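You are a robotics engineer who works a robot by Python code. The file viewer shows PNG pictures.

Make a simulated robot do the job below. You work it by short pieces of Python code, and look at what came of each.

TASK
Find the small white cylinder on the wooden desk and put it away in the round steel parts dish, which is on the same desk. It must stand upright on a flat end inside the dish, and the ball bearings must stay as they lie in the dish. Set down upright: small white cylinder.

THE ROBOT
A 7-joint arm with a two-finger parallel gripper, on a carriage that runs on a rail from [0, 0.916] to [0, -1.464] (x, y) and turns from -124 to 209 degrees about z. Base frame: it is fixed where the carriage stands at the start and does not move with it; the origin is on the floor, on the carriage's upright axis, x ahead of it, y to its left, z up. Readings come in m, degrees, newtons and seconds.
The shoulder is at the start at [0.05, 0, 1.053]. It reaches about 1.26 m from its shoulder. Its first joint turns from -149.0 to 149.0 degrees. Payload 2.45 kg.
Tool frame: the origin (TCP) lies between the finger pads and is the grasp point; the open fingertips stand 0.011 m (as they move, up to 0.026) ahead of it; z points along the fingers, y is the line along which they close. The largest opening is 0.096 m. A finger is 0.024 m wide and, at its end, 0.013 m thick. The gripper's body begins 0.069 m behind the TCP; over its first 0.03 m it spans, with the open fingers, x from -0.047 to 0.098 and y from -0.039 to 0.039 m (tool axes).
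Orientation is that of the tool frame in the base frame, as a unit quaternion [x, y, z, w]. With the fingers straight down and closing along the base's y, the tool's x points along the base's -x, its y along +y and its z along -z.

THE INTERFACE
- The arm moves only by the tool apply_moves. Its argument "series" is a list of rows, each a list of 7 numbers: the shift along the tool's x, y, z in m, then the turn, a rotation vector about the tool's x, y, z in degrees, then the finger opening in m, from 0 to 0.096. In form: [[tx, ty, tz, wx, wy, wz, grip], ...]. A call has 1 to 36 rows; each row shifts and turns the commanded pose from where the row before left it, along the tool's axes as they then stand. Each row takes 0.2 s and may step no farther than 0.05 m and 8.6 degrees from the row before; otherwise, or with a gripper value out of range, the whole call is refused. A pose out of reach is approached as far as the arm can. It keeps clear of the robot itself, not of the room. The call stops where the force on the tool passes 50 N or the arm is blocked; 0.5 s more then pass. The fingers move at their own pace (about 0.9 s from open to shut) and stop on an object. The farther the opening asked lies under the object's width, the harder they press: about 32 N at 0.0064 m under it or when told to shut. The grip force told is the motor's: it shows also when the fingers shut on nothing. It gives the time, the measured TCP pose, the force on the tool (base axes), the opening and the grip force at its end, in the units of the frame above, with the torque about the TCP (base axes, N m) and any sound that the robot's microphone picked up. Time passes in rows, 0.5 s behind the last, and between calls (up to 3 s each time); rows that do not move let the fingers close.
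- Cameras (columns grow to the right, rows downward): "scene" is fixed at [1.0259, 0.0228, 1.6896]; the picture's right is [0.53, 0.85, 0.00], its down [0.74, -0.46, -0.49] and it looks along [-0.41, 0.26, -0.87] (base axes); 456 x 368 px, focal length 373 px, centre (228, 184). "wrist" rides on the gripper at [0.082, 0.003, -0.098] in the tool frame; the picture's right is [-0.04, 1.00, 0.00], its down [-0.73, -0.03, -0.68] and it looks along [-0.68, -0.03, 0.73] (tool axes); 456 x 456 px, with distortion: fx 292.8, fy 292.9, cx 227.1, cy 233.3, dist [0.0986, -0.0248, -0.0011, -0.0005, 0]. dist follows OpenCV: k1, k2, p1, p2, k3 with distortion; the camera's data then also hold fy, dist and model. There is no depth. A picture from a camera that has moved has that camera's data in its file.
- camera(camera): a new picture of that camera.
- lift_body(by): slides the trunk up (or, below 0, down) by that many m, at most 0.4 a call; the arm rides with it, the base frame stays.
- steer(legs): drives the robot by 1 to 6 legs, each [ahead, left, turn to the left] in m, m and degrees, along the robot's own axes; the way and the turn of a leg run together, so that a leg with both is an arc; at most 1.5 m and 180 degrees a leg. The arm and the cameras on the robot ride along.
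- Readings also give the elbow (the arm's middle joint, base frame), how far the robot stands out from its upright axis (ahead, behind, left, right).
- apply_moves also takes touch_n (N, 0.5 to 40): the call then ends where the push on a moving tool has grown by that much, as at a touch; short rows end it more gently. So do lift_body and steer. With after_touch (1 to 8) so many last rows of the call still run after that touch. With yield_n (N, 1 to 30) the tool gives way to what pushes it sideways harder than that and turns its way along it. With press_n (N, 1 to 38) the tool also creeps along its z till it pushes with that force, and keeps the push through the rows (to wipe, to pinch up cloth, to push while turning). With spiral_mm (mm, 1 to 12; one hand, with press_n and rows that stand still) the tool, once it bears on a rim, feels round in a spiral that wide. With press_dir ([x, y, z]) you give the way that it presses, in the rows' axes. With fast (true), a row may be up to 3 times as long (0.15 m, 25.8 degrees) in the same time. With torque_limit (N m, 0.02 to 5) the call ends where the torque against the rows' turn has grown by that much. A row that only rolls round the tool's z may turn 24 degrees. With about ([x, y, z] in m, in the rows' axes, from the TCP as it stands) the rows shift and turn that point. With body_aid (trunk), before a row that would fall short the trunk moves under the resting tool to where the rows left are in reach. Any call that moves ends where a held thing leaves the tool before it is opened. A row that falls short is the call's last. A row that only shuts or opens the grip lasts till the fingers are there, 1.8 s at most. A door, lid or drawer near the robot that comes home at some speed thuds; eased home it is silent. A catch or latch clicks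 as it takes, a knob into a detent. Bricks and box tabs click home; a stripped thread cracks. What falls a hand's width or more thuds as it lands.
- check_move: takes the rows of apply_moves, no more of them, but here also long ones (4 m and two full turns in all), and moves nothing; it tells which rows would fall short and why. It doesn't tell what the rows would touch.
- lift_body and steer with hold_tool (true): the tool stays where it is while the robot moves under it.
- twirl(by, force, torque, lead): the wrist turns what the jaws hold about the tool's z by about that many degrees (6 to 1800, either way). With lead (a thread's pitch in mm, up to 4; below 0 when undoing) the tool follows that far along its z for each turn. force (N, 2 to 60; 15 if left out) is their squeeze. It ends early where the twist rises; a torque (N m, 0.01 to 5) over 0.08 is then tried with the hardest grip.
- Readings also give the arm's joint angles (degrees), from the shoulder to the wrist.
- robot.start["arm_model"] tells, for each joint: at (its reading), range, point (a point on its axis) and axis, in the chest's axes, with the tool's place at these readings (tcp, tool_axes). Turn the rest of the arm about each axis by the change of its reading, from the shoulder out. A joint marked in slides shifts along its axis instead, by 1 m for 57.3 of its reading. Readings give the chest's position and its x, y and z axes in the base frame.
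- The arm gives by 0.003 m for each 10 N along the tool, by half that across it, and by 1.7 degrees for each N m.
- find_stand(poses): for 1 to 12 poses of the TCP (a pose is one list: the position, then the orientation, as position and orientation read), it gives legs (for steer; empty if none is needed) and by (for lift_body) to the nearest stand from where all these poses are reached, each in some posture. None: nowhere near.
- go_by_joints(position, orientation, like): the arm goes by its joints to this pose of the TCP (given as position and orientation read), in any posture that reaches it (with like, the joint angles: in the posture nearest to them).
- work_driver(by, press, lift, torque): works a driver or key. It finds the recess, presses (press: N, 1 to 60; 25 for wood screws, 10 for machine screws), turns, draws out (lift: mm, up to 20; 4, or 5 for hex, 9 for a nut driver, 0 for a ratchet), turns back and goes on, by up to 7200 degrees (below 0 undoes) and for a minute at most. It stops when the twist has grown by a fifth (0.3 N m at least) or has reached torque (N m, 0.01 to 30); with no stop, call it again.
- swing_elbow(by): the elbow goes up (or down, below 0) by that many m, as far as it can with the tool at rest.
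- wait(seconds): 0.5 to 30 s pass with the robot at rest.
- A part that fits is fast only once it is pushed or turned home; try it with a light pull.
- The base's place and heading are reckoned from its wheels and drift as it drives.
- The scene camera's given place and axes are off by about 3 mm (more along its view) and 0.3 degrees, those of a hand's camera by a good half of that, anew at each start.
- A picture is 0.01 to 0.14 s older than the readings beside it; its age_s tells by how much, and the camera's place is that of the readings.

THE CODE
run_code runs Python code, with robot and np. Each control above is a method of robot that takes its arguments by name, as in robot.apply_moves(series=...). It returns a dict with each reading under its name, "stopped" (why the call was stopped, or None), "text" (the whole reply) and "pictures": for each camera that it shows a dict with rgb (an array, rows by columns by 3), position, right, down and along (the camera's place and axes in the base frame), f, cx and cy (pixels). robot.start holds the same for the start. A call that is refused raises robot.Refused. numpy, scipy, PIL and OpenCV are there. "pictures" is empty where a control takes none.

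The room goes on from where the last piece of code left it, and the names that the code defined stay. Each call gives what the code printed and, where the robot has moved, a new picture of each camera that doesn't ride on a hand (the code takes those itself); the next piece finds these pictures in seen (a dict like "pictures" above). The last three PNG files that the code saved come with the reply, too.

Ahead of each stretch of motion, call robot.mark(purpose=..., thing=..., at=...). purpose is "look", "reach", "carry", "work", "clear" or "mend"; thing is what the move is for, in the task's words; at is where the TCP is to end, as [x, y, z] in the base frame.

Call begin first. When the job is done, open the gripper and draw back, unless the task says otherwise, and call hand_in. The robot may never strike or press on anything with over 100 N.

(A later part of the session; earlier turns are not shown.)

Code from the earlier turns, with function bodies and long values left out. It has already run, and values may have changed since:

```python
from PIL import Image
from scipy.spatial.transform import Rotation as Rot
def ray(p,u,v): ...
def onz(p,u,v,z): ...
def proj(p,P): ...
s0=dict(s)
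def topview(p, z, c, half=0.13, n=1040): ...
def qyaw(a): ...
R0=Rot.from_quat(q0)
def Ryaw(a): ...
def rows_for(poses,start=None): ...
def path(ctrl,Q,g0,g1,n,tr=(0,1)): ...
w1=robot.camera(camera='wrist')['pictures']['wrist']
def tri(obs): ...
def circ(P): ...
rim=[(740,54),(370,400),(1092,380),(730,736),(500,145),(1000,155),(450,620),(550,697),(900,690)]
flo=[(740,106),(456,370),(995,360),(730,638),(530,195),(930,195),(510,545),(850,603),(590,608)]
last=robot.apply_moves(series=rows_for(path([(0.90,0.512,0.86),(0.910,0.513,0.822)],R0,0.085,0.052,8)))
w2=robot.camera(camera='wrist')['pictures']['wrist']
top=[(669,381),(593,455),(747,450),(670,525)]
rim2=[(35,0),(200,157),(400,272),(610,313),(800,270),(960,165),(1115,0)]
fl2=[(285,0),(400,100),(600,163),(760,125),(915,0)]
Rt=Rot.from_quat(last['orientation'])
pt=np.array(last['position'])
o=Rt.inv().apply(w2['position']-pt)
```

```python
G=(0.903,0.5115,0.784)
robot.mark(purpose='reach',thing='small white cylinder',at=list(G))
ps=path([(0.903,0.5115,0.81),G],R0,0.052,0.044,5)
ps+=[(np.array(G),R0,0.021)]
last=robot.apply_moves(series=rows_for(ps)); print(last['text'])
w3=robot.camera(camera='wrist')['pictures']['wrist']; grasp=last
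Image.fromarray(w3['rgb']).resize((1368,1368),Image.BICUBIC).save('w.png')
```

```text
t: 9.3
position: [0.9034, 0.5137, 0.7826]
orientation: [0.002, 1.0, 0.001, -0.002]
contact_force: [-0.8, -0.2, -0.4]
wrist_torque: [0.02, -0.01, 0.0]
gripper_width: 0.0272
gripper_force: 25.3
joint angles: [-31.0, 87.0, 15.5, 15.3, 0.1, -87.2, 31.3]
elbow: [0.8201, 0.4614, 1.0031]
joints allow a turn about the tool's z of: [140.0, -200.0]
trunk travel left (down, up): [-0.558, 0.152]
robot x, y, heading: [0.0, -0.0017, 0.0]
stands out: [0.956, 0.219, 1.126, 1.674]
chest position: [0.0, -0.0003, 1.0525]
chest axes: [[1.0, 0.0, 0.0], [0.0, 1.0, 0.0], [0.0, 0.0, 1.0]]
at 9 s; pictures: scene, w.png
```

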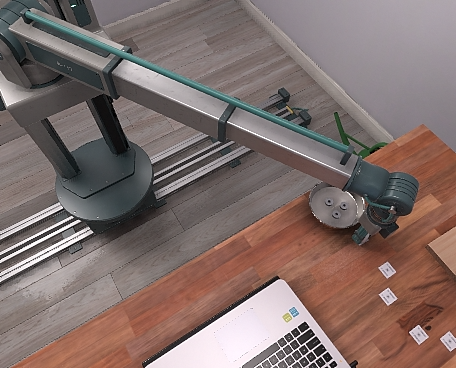

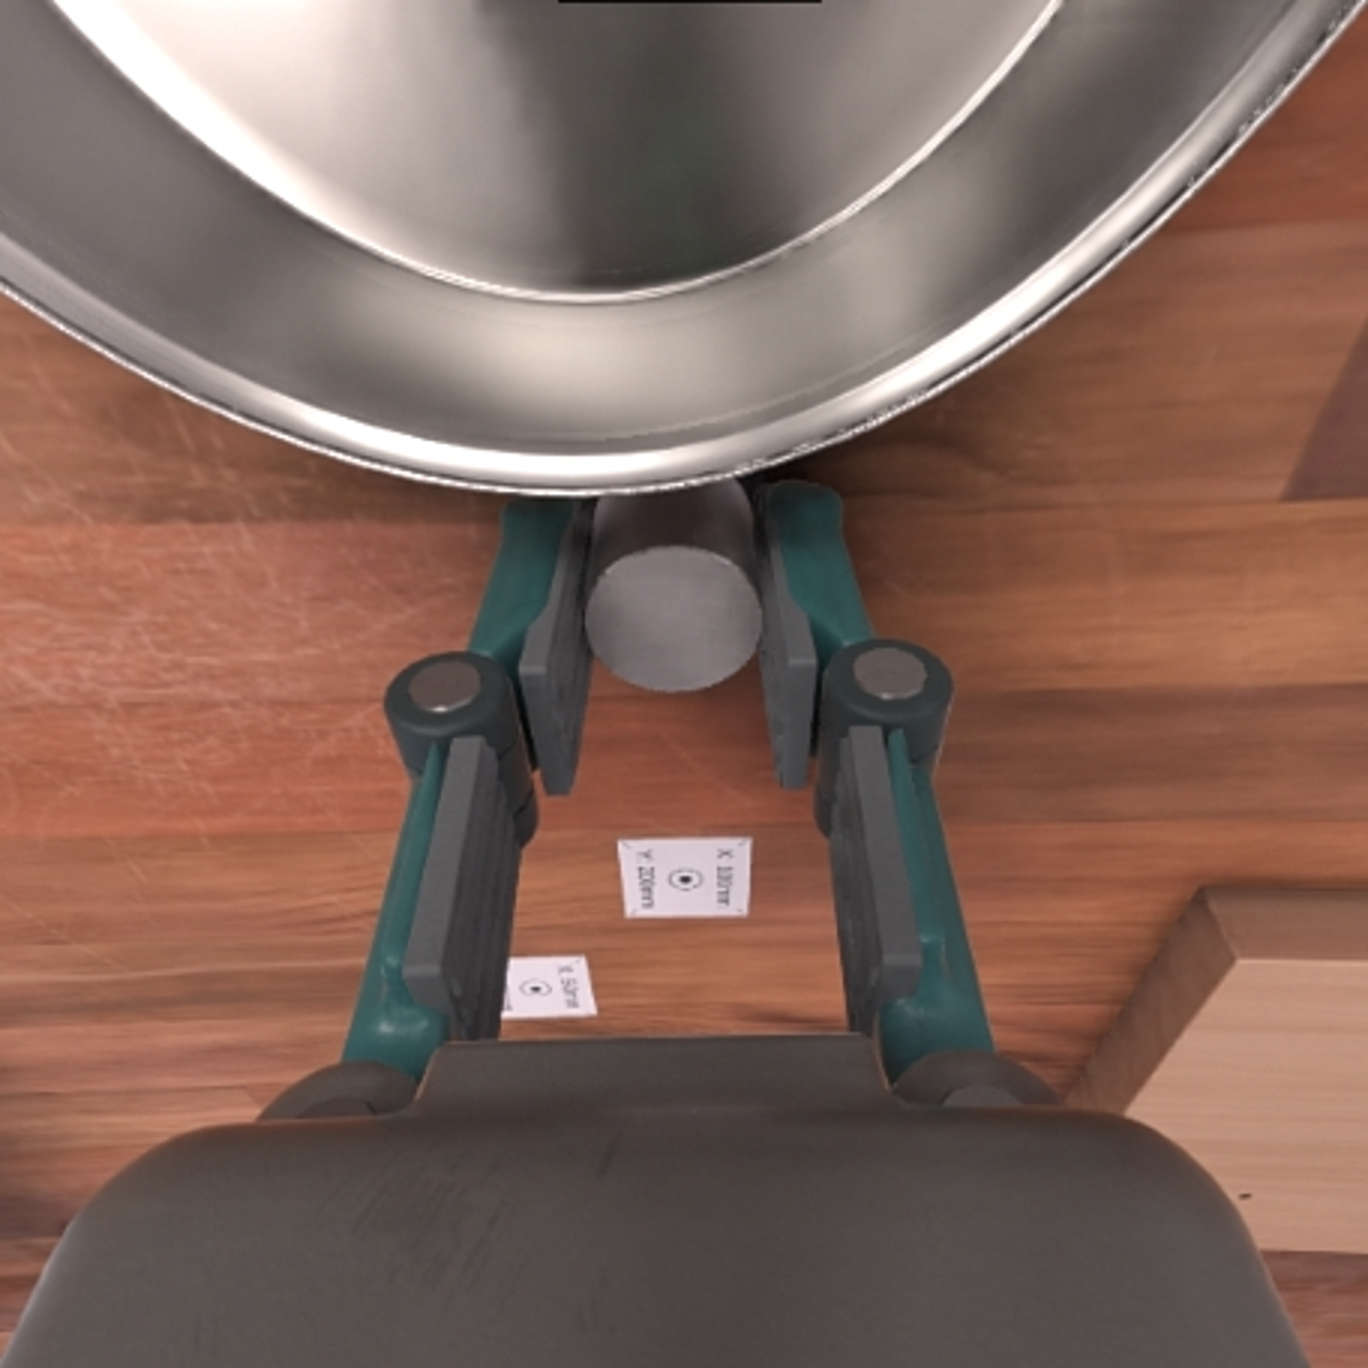

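```python
T=np.array([0.779,0.538,0.790]); RT=Ryaw(-55)
ps=path([(0.905,0.513,0.85),(0.905,0.513,0.875),(0.785,0.537,0.865),(T[0],T[1],0.828)],RT,0.021,0.021,16,tr=(0.2,1))
for P,Q,g in ps: print(P.round(3), 'radial',round(np.hypot(P[0]-0.801,P[1]-0.506),3),'bottom',round(P[2]-0.033,3))
rows=rows_for(ps); print(max(np.linalg.norm(r[3:6]) for r in rows))
assert all(P[2]-0.033>0.803 or abs(np.hypot(P[0]-0.801,P[1]-0.506)-0.075)>0.022 for P,Q,g in ps)
robot.mark(purpose='carry',thing='small white cylinder',at=T.tolist())
last=robot.apply_moves(series=rows); print(last['text'])
w4=robot.camera(camera='wrist')['pictures']['wrist']
Image.fromarray(w4['rgb']).resize((1368,1368),Image.BICUBIC).save('w.png')
s4=robot.camera(camera='scene')['pictures']['scene']
Image.fromarray(s4['rgb']).crop((290,150,400,260)).resize((1100,1100),Image.BICUBIC).save('c.png')
```

```text
[0.903 0.514 0.786] radial 0.103 bottom 0.753
[0.904 0.514 0.794] radial 0.103 bottom 0.761
[0.904 0.514 0.805] radial 0.103 bottom 0.772
[0.903 0.514 0.819] radial 0.102 bottom 0.786
[0.899 0.514 0.832] radial 0.099 bottom 0.799
[0.893 0.515 0.843] radial 0.092 bottom 0.81
[0.882 0.518 0.852] radial 0.082 bottom 0.819
[0.867 0.521 0.858] radial 0.068 bottom 0.825
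[0.849 0.524 0.859] radial 0.051 bottom 0.826
[0.829 0.528 0.858] radial 0.036 bottom 0.825
[0.811 0.532 0.853] radial 0.028 bottom 0.82
[0.796 0.535 0.847] radial 0.029 bottom 0.814
[0.786 0.537 0.84 ] radial 0.034 bottom 0.807
[0.781 0.538 0.834] radial 0.037 bottom 0.801
[0.779 0.538 0.83 ] radial 0.039 bottom 0.797
[0.779 0.538 0.828] radial 0.039 bottom 0.795
6.403894411482354
t: 12.9
position: [0.7783, 0.5371, 0.8305]
orientation: [0.462, 0.887, 0.0, 0.002]
contact_force: [0.0, 0.3, -0.4]
wrist_torque: [0.0, 0.0, 0.0]
gripper_width: 0.0272
gripper_force: 25.5
joint angles: [-36.4, 89.6, 12.9, 12.6, -0.2, -89.5, 91.4]
elbow: [0.6979, 0.4782, 1.0472]
joints allow a turn about the tool's z of: [80.0, -260.0]
trunk travel left (down, up): [-0.558, 0.152]
robot x, y, heading: [0.0, -0.0017, 0.0]
stands out: [0.83, 0.219, 1.126, 1.674]
chest position: [0.0, -0.0003, 1.0525]
chest axes: [[1.0, 0.0, 0.0], [0.0, 1.0, 0.0], [0.0, 0.0, 1.0]]
at 13 s; pictures: scene, w.png, c.png
```

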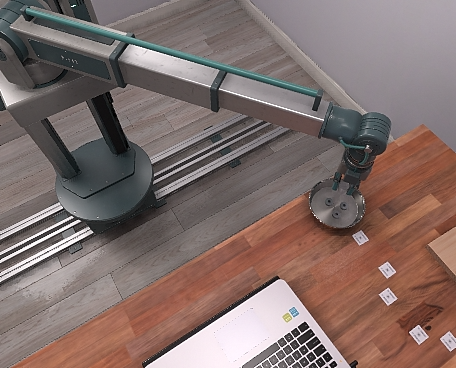

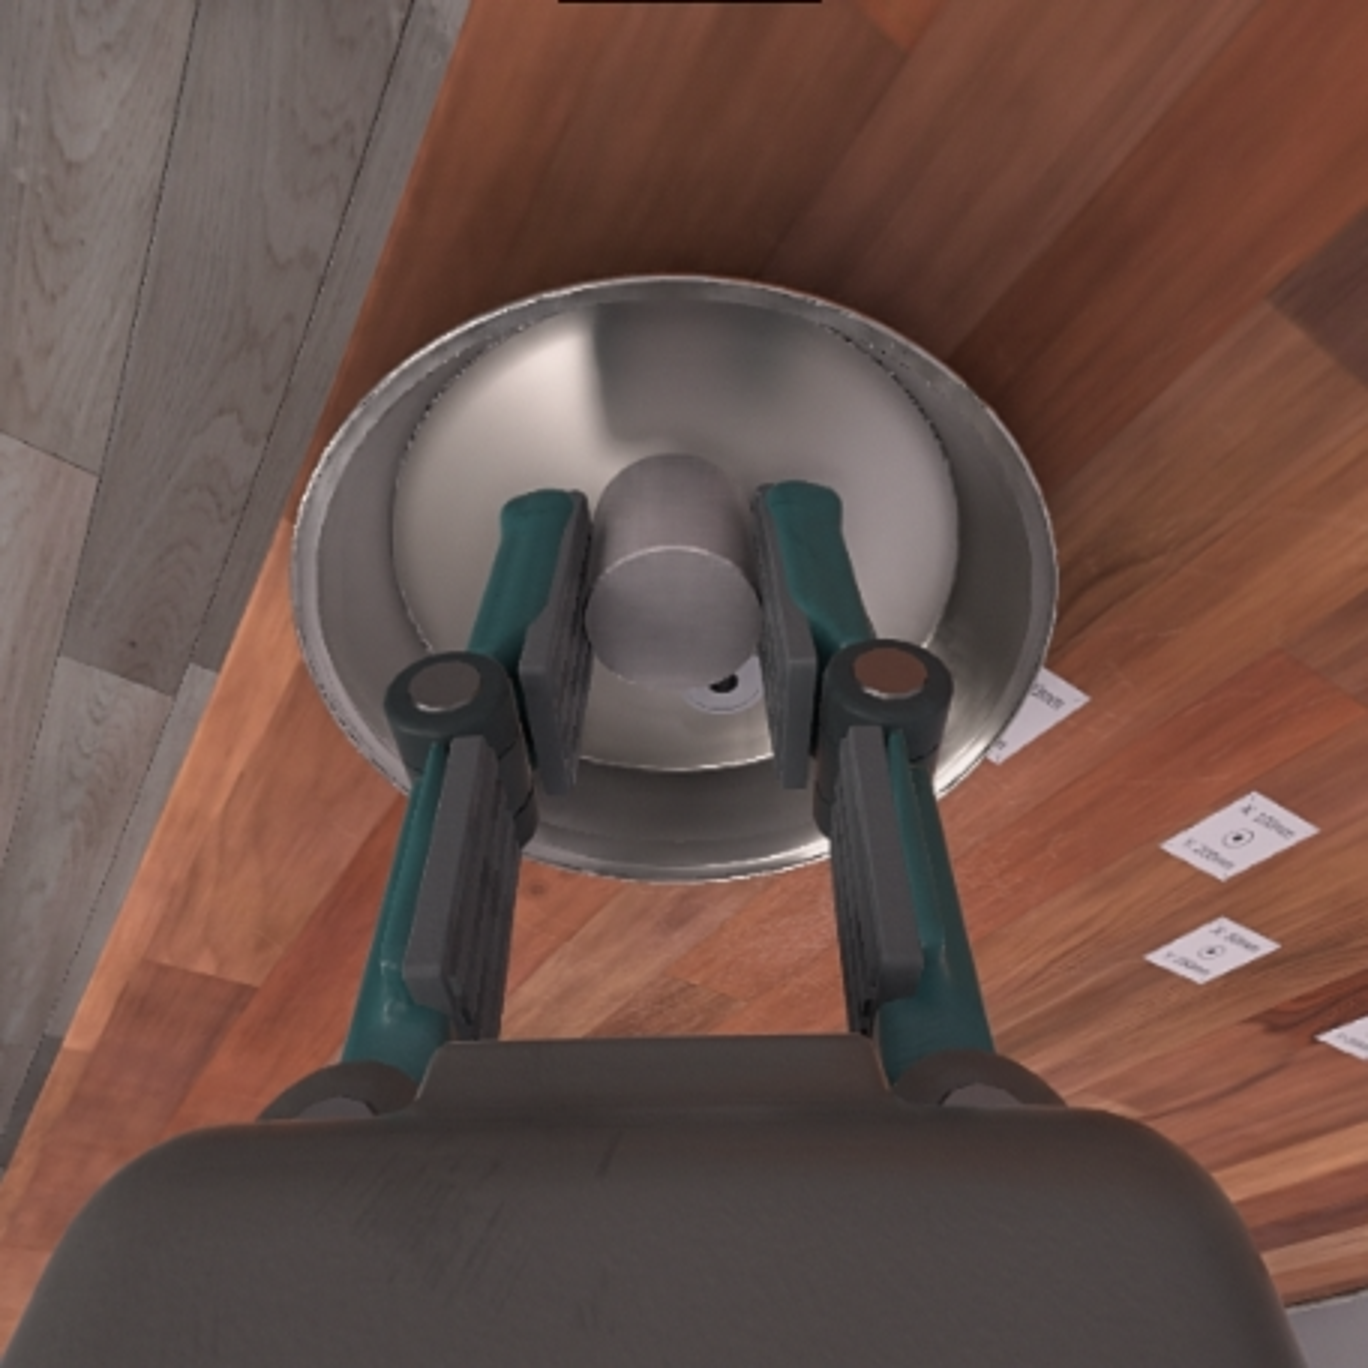

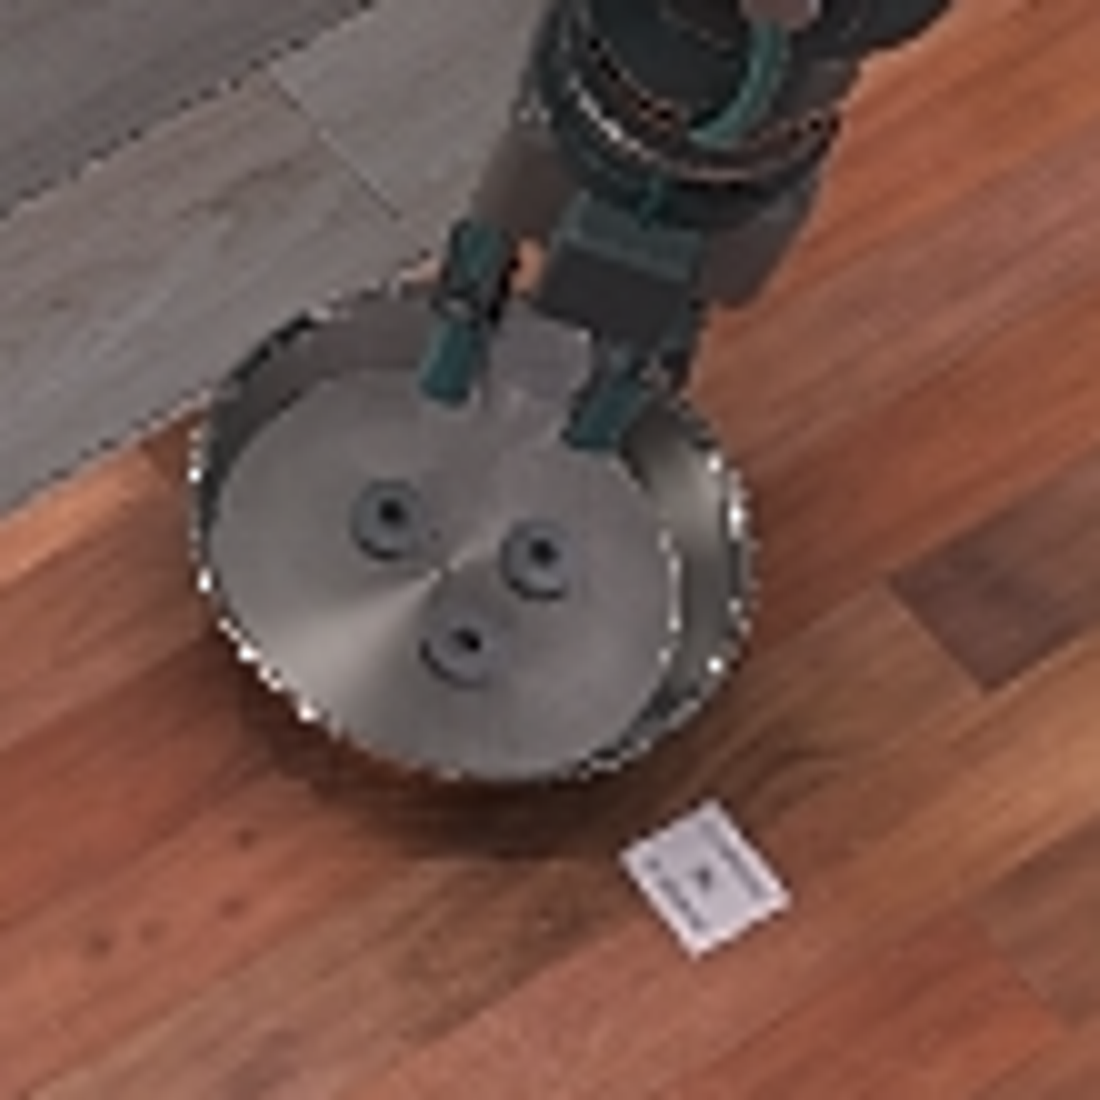

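```python
rim4=[(670,274),(290,570),(1059,580),(680,883),(400,365),(950,372),(350,742),(1000,742)]
fl4=[(392,520),(959,530),(670,770),(440,392),(900,385),(425,645),(540,322),(830,327)]
for z in [0.785,0.788,0.79]: print('rim',z,circ([onz(w4,u/3,v/3,z) for u,v in rim4]))
for z in [0.755,0.758,0.76]: print('floor',z,circ([onz(w4,u/3,v/3,z) for u,v in fl4]))
print(tri([(w4,723/3,682/3),(w1,671/3,529/3)]))
top4=[(672,546),(585,620),(762,615),(675,691)]
for z in [0.824,0.826,0.828]: print(z,circ([onz(w4,u/3,v/3,z) for u,v in top4]))
print(onz(w4,672/3,453/3,0.798))
print(w4['position'])
```

```text
rim 0.785 (array([0.8012, 0.5015]), np.float64(0.0786), np.float64(0.00019))
rim 0.788 (array([0.7998, 0.5037]), np.float64(0.077), np.float64(0.00019))
rim 0.79 (array([0.7989, 0.5052]), np.float64(0.0759), np.float64(0.00018))
floor 0.755 (array([0.8009, 0.5021]), np.float64(0.0661), np.float64(0.00029))
floor 0.758 (array([0.7997, 0.5039]), np.float64(0.065), np.float64(0.00028))
floor 0.76 (array([0.799 , 0.5051]), np.float64(0.0642), np.float64(0.00028))
(array([0.821 , 0.493 , 0.7707]), [0.0009, 0.0009])
0.824 (array([0.7783, 0.5373]), np.float64(0.0136), np.float64(0.00019))
0.826 (array([0.7775, 0.5386]), np.float64(0.0133), np.float64(0.00019))
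0.828 (array([0.7767, 0.5399]), np.float64(0.013), np.float64(0.00019))
[0.77038838 0.5491442  0.798     ]
[0.7348 0.6069 0.9293]
at 13 s; pictures: none, as the robot has not moved
```

```python
zs=[0.827,0.822,0.817,0.812,0.807,0.803,0.800,0.798]+list(np.arange(0.797,0.7845,-0.001))
robot.mark(purpose='carry',thing='small white cylinder',at=[0.778,0.5375,0.792])
last=robot.apply_moves(series=rows_for([((0.778,0.5375,z),RT,0.021) for z in zs]),touch_n=2.5); print(last['text'])
w5=robot.camera(camera='wrist')['pictures']['wrist']
Image.fromarray(w5['rgb']).resize((1368,1368),Image.BICUBIC).save('w.png')
s5=robot.camera(camera='scene')['pictures']['scene']
Image.fromarray(s5['rgb']).crop((290,150,400,260)).resize((1100,1100),Image.BICUBIC).save('c.png')
```

```text
t: 15.5
position: [0.7805, 0.5364, 0.797]
orientation: [0.462, 0.887, 0.001, -0.003]
contact_force: [0.2, -0.3, 1.0]
wrist_torque: [-0.03, -0.03, -0.02]
gripper_width: 0.0272
gripper_force: 25.3
joint angles: [-36.3, 87.5, 12.9, 12.7, 0.3, -87.6, 91.3]
elbow: [0.6987, 0.4782, 1.0184]
joints allow a turn about the tool's z of: [80.0, -260.0]
trunk travel left (down, up): [-0.558, 0.152]
robot x, y, heading: [0.0, -0.0017, 0.0]
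stands out: [0.832, 0.219, 1.126, 1.674]
chest position: [0.0, -0.0003, 1.0524]
chest axes: [[1.0, 0.0, 0.0], [0.0, 1.0, 0.0], [0.0, 0.0, 1.0]]
stopped in row 10: the force on the tool changed by as much as was asked; the commanded pose now lies on the row's line, as far along as the tool got
at 15 s; pictures: scene, w.png, c.png
```

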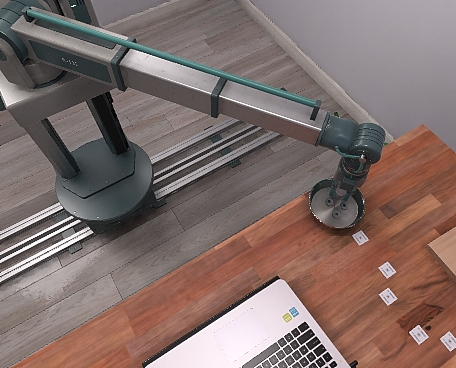

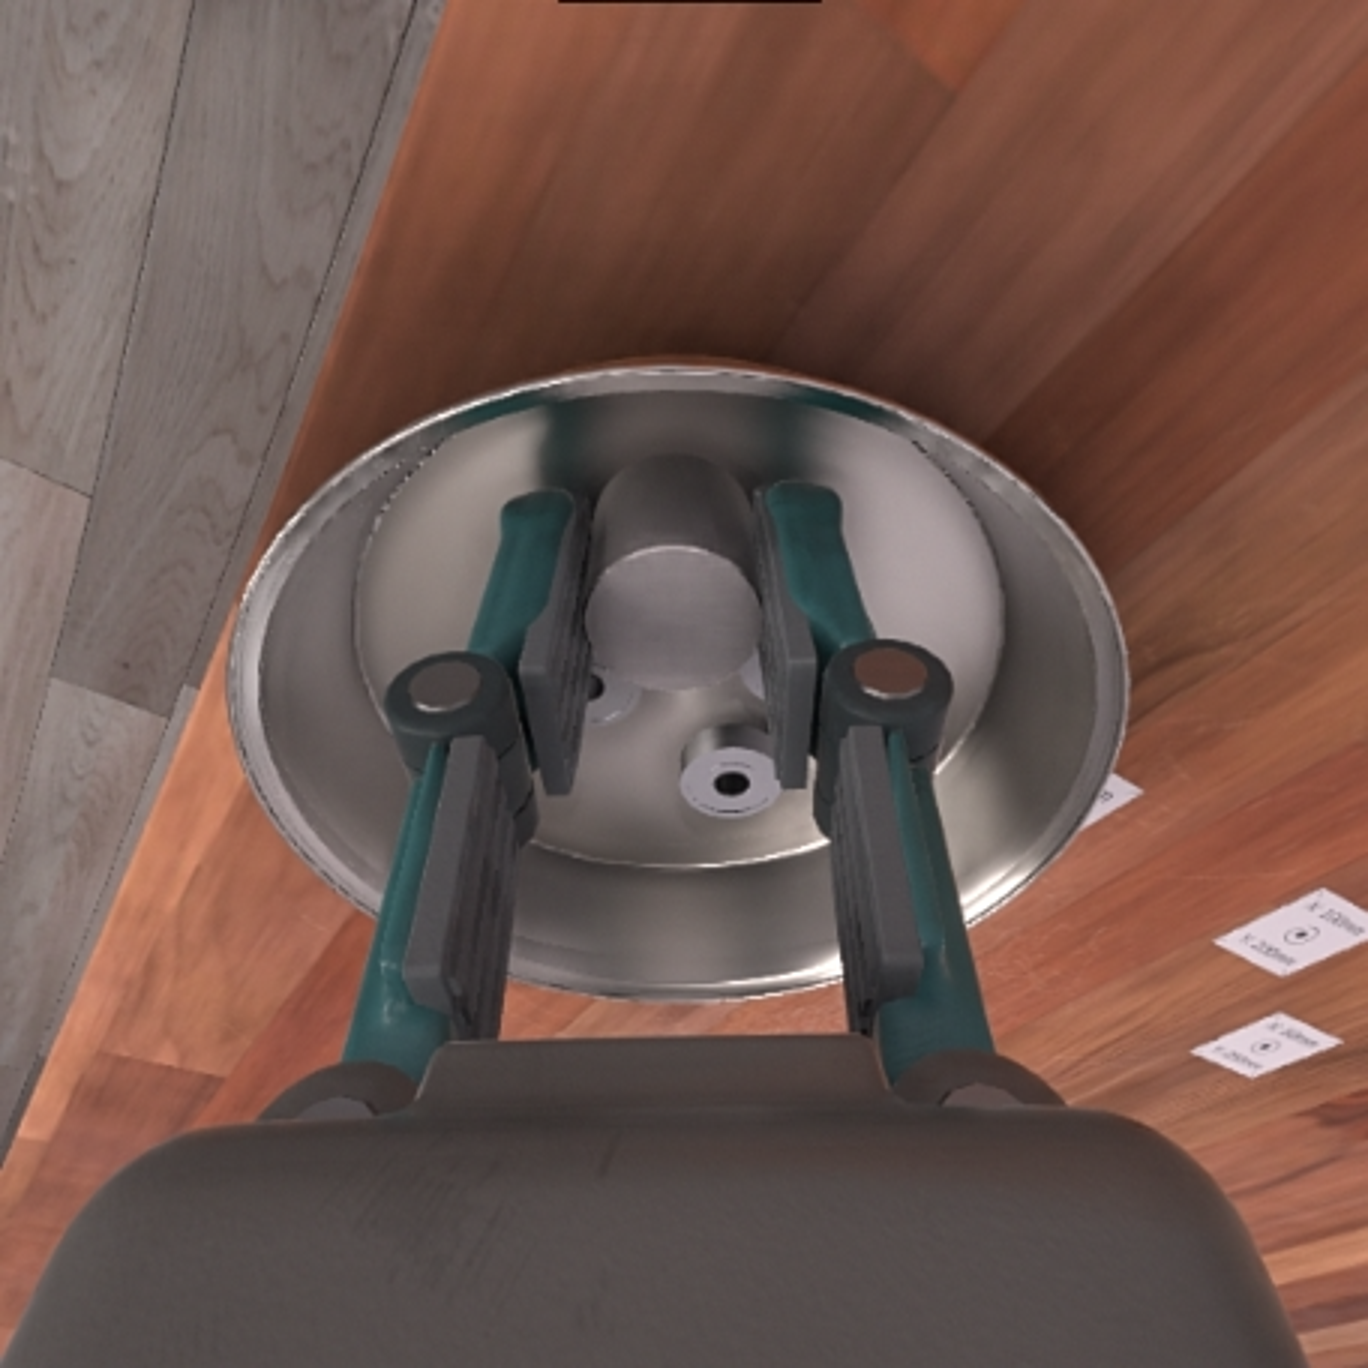

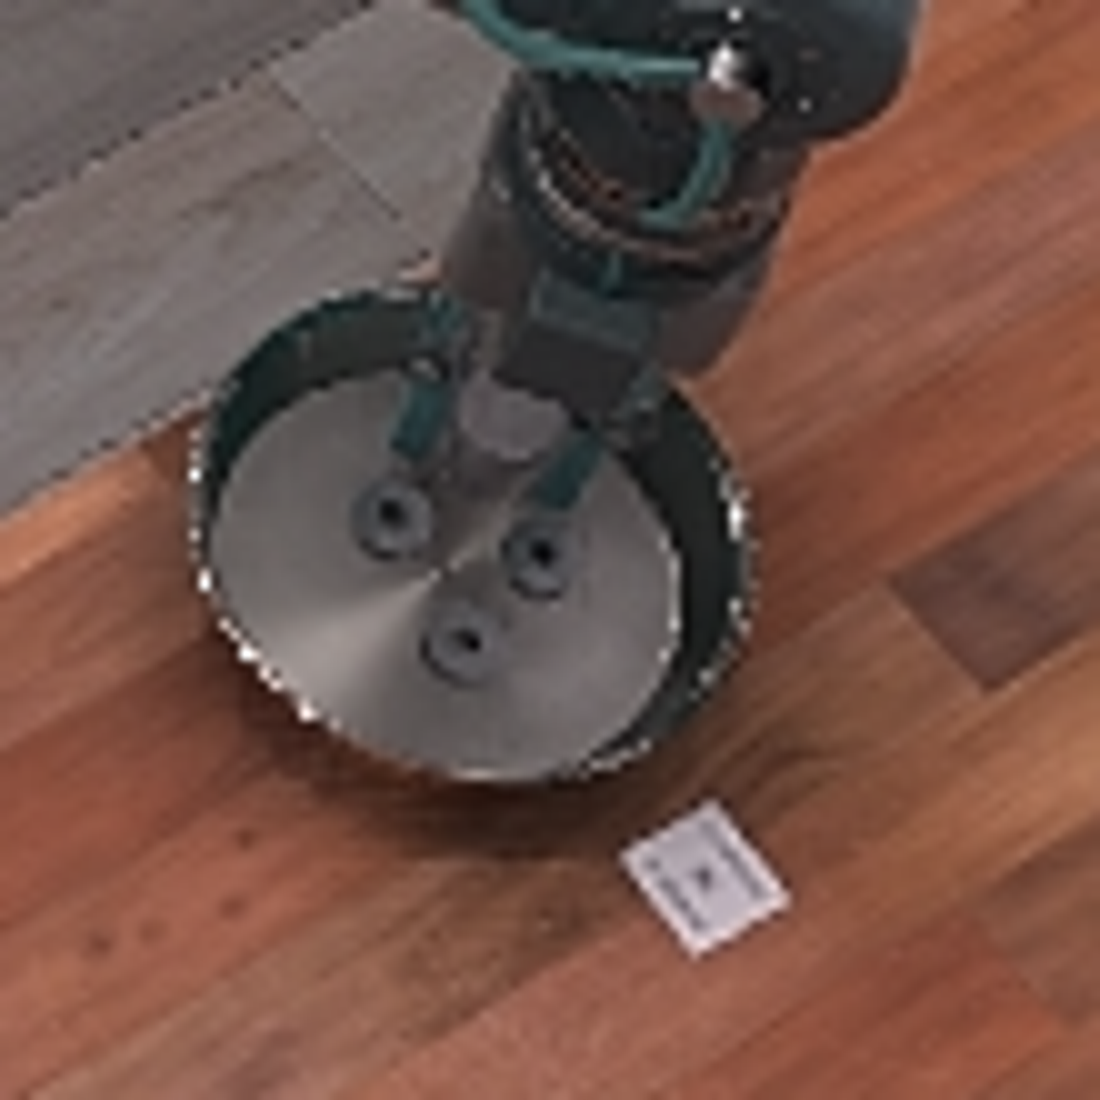

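```python
print('C',tri([(w5,731/3,783/3),(w1,671/3,529/3)]),tri([(w5,731/3,783/3),(w4,723/3,682/3)]))
print('A',tri([(w5,588/3,686/3),(w1,697/3,370/3)]))
print('card1',tri([(w5,1302/3,934/3),(w2,684/3,745/3),(w3,686/3,879/3)]))
for z in [0.768,0.771]:
    A=onz(w5,588/3,686/3,z); print(z,A,np.linalg.norm(A[:2]-np.array(last['position'][:2])), circ([onz(w5,u/3,v/3,z) for u,v in [(680,783),(731,746),(731,819),(778,797)]]))
```

```text
C (array([0.8199, 0.4929, 0.7719]), [0.0011, 0.0011]) (array([0.818 , 0.4951, 0.7735]), [0.0006, 0.0006])
A (array([0.7813, 0.5004, 0.7713]), [0.0008, 0.0008])
card1 (array([1.0029, 0.5109, 0.7516]), [0.0009, 0.001, 0.0004])
0.768 [0.78155672 0.49801005 0.768     ] 0.038404494178722735 (array([0.8215, 0.4898]), np.float64(0.0115), np.float64(0.00027))
0.771 [0.78048231 0.50048726 0.771     ] 0.0359127425062868 (array([0.8195, 0.4924]), np.float64(0.0112), np.float64(0.00027))
at 15 s; pictures: none, as the robot has not moved
```

```python
p=np.array(last['position']); Q=Rot.from_quat(last['orientation'])
robot.mark(purpose='clear',thing='small white cylinder',at=[float(p[0]),float(p[1]),float(p[2]+0.14)])
ps=[(p,Q,0.040),(p,Q,0.040)]+[(p+[0,0,d],Q,g) for d,g in [(0.005,0.04),(0.015,0.04),(0.03,0.04),(0.05,0.04),(0.075,0.045),(0.10,0.06),(0.12,0.075),(0.134,0.088),(0.14,0.096)]]
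last=robot.apply_moves(series=rows_for(ps)); print(last['text'])
w6=robot.camera(camera='wrist')['pictures']['wrist']
Image.fromarray(w6['rgb']).resize((1368,1368),Image.BICUBIC).save('w.png')
s6=robot.camera(camera='scene')['pictures']['scene']
a=Image.fromarray(s0['rgb']).crop((295,160,385,250)).resize((720,720),Image.BICUBIC)
b=Image.fromarray(s6['rgb']).crop((295,160,385,250)).resize((720,720),Image.BICUBIC)
Image.fromarray(np.hstack([np.array(a),np.array(b)])).save('c.png')
```

```text
t: 18.4
position: [0.7768, 0.5354, 0.9373]
orientation: [0.462, 0.887, 0.002, -0.002]
contact_force: [0.8, -0.6, 0.0]
wrist_torque: [0.01, 0.01, -0.03]
gripper_width: 0.096
gripper_force: 0.0
joint angles: [-36.3, 96.4, 13.0, 12.8, 0.3, -96.4, 91.4]
elbow: [0.6966, 0.4772, 1.1435]
joints allow a turn about the tool's z of: [80.0, -260.0]
trunk travel left (down, up): [-0.558, 0.152]
robot x, y, heading: [0.0, -0.0017, 0.0]
stands out: [0.838, 0.219, 1.126, 1.674]
chest position: [0.0, -0.0003, 1.0525]
chest axes: [[1.0, 0.0, 0.0], [0.0, 1.0, 0.0], [0.0, 0.0, 1.0]]
at 18 s; pictures: scene, w.png, c.png
```

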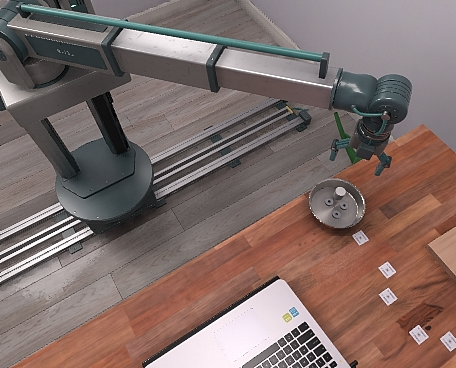

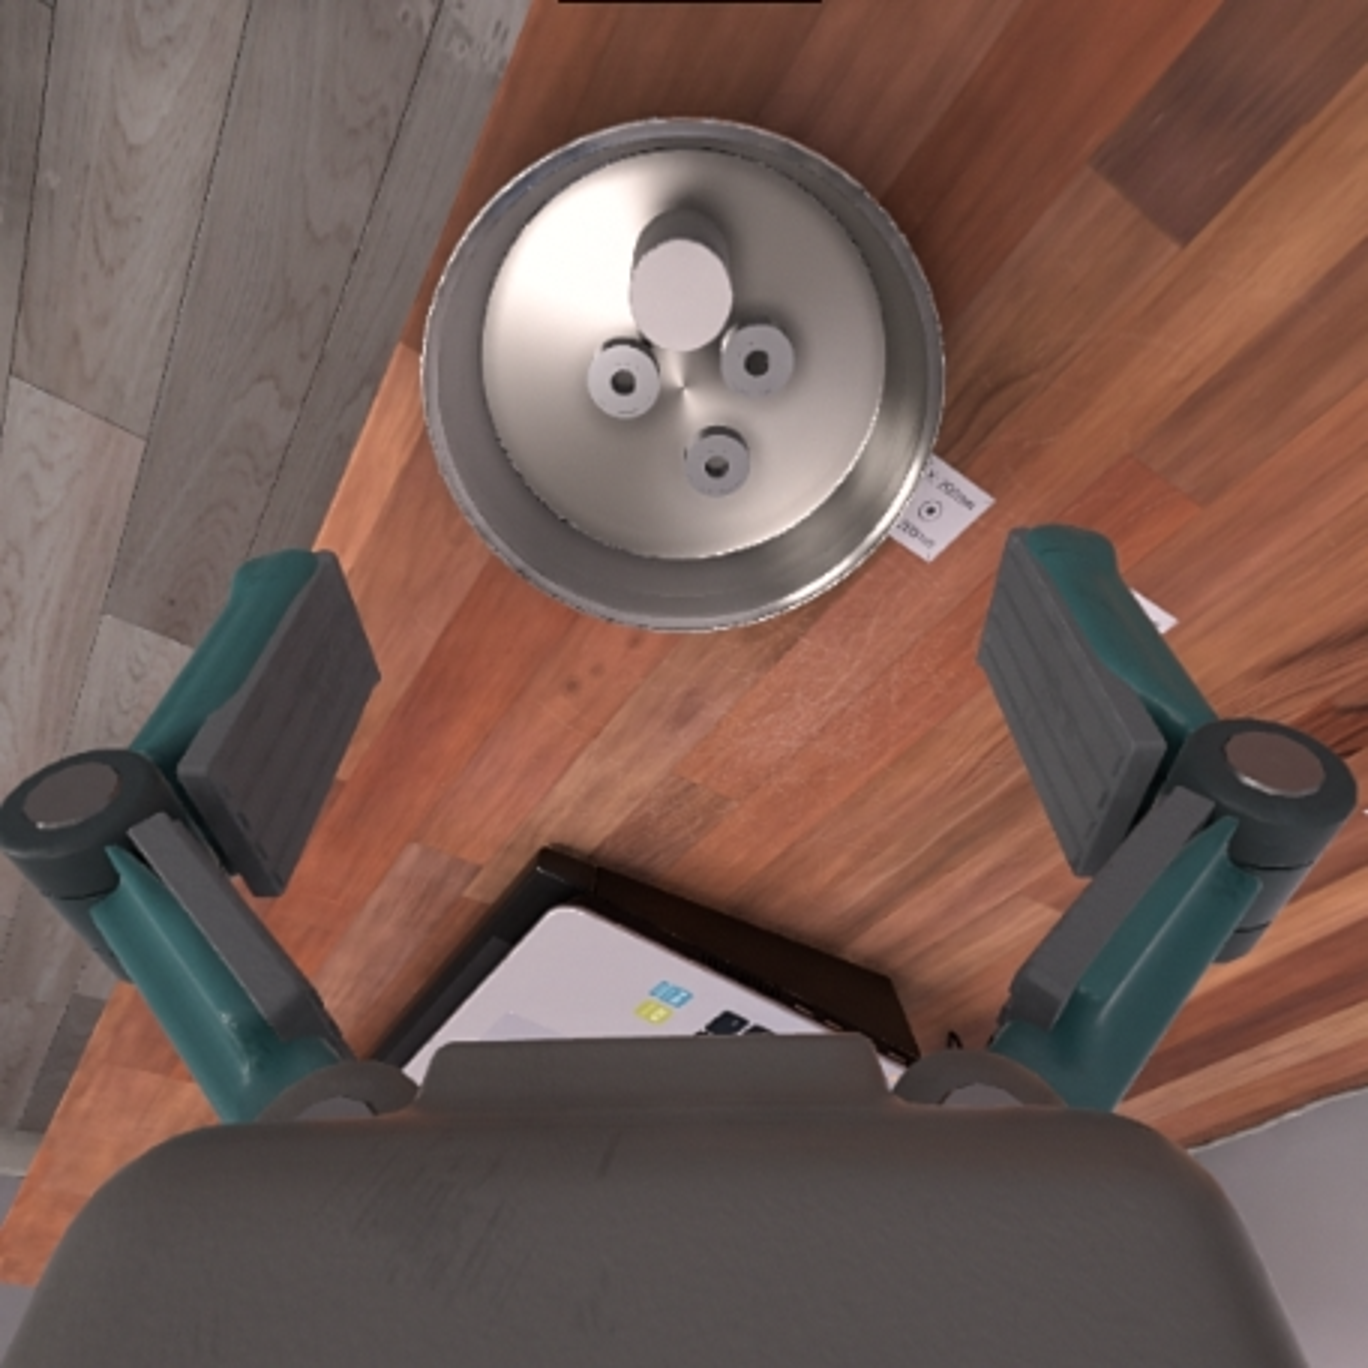

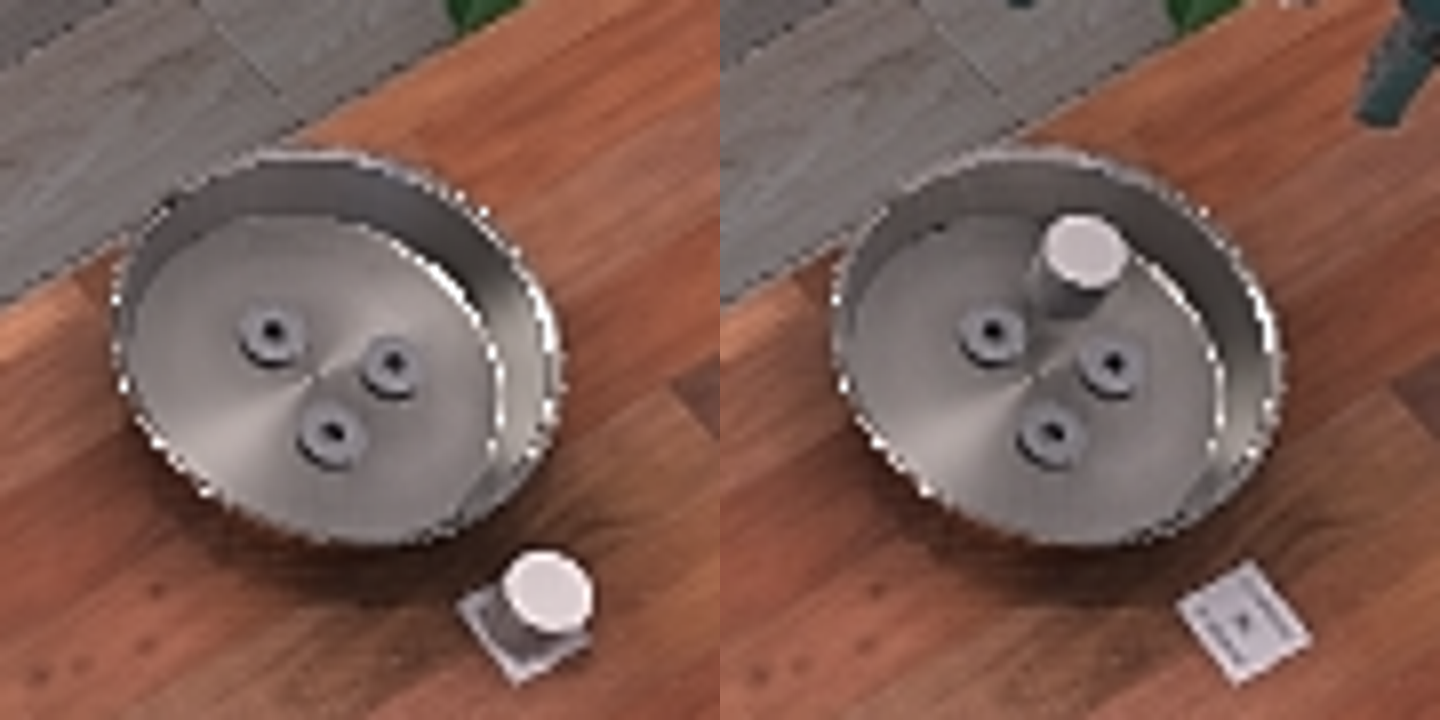

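Request:
hand_in()

```text
Handed in.
```

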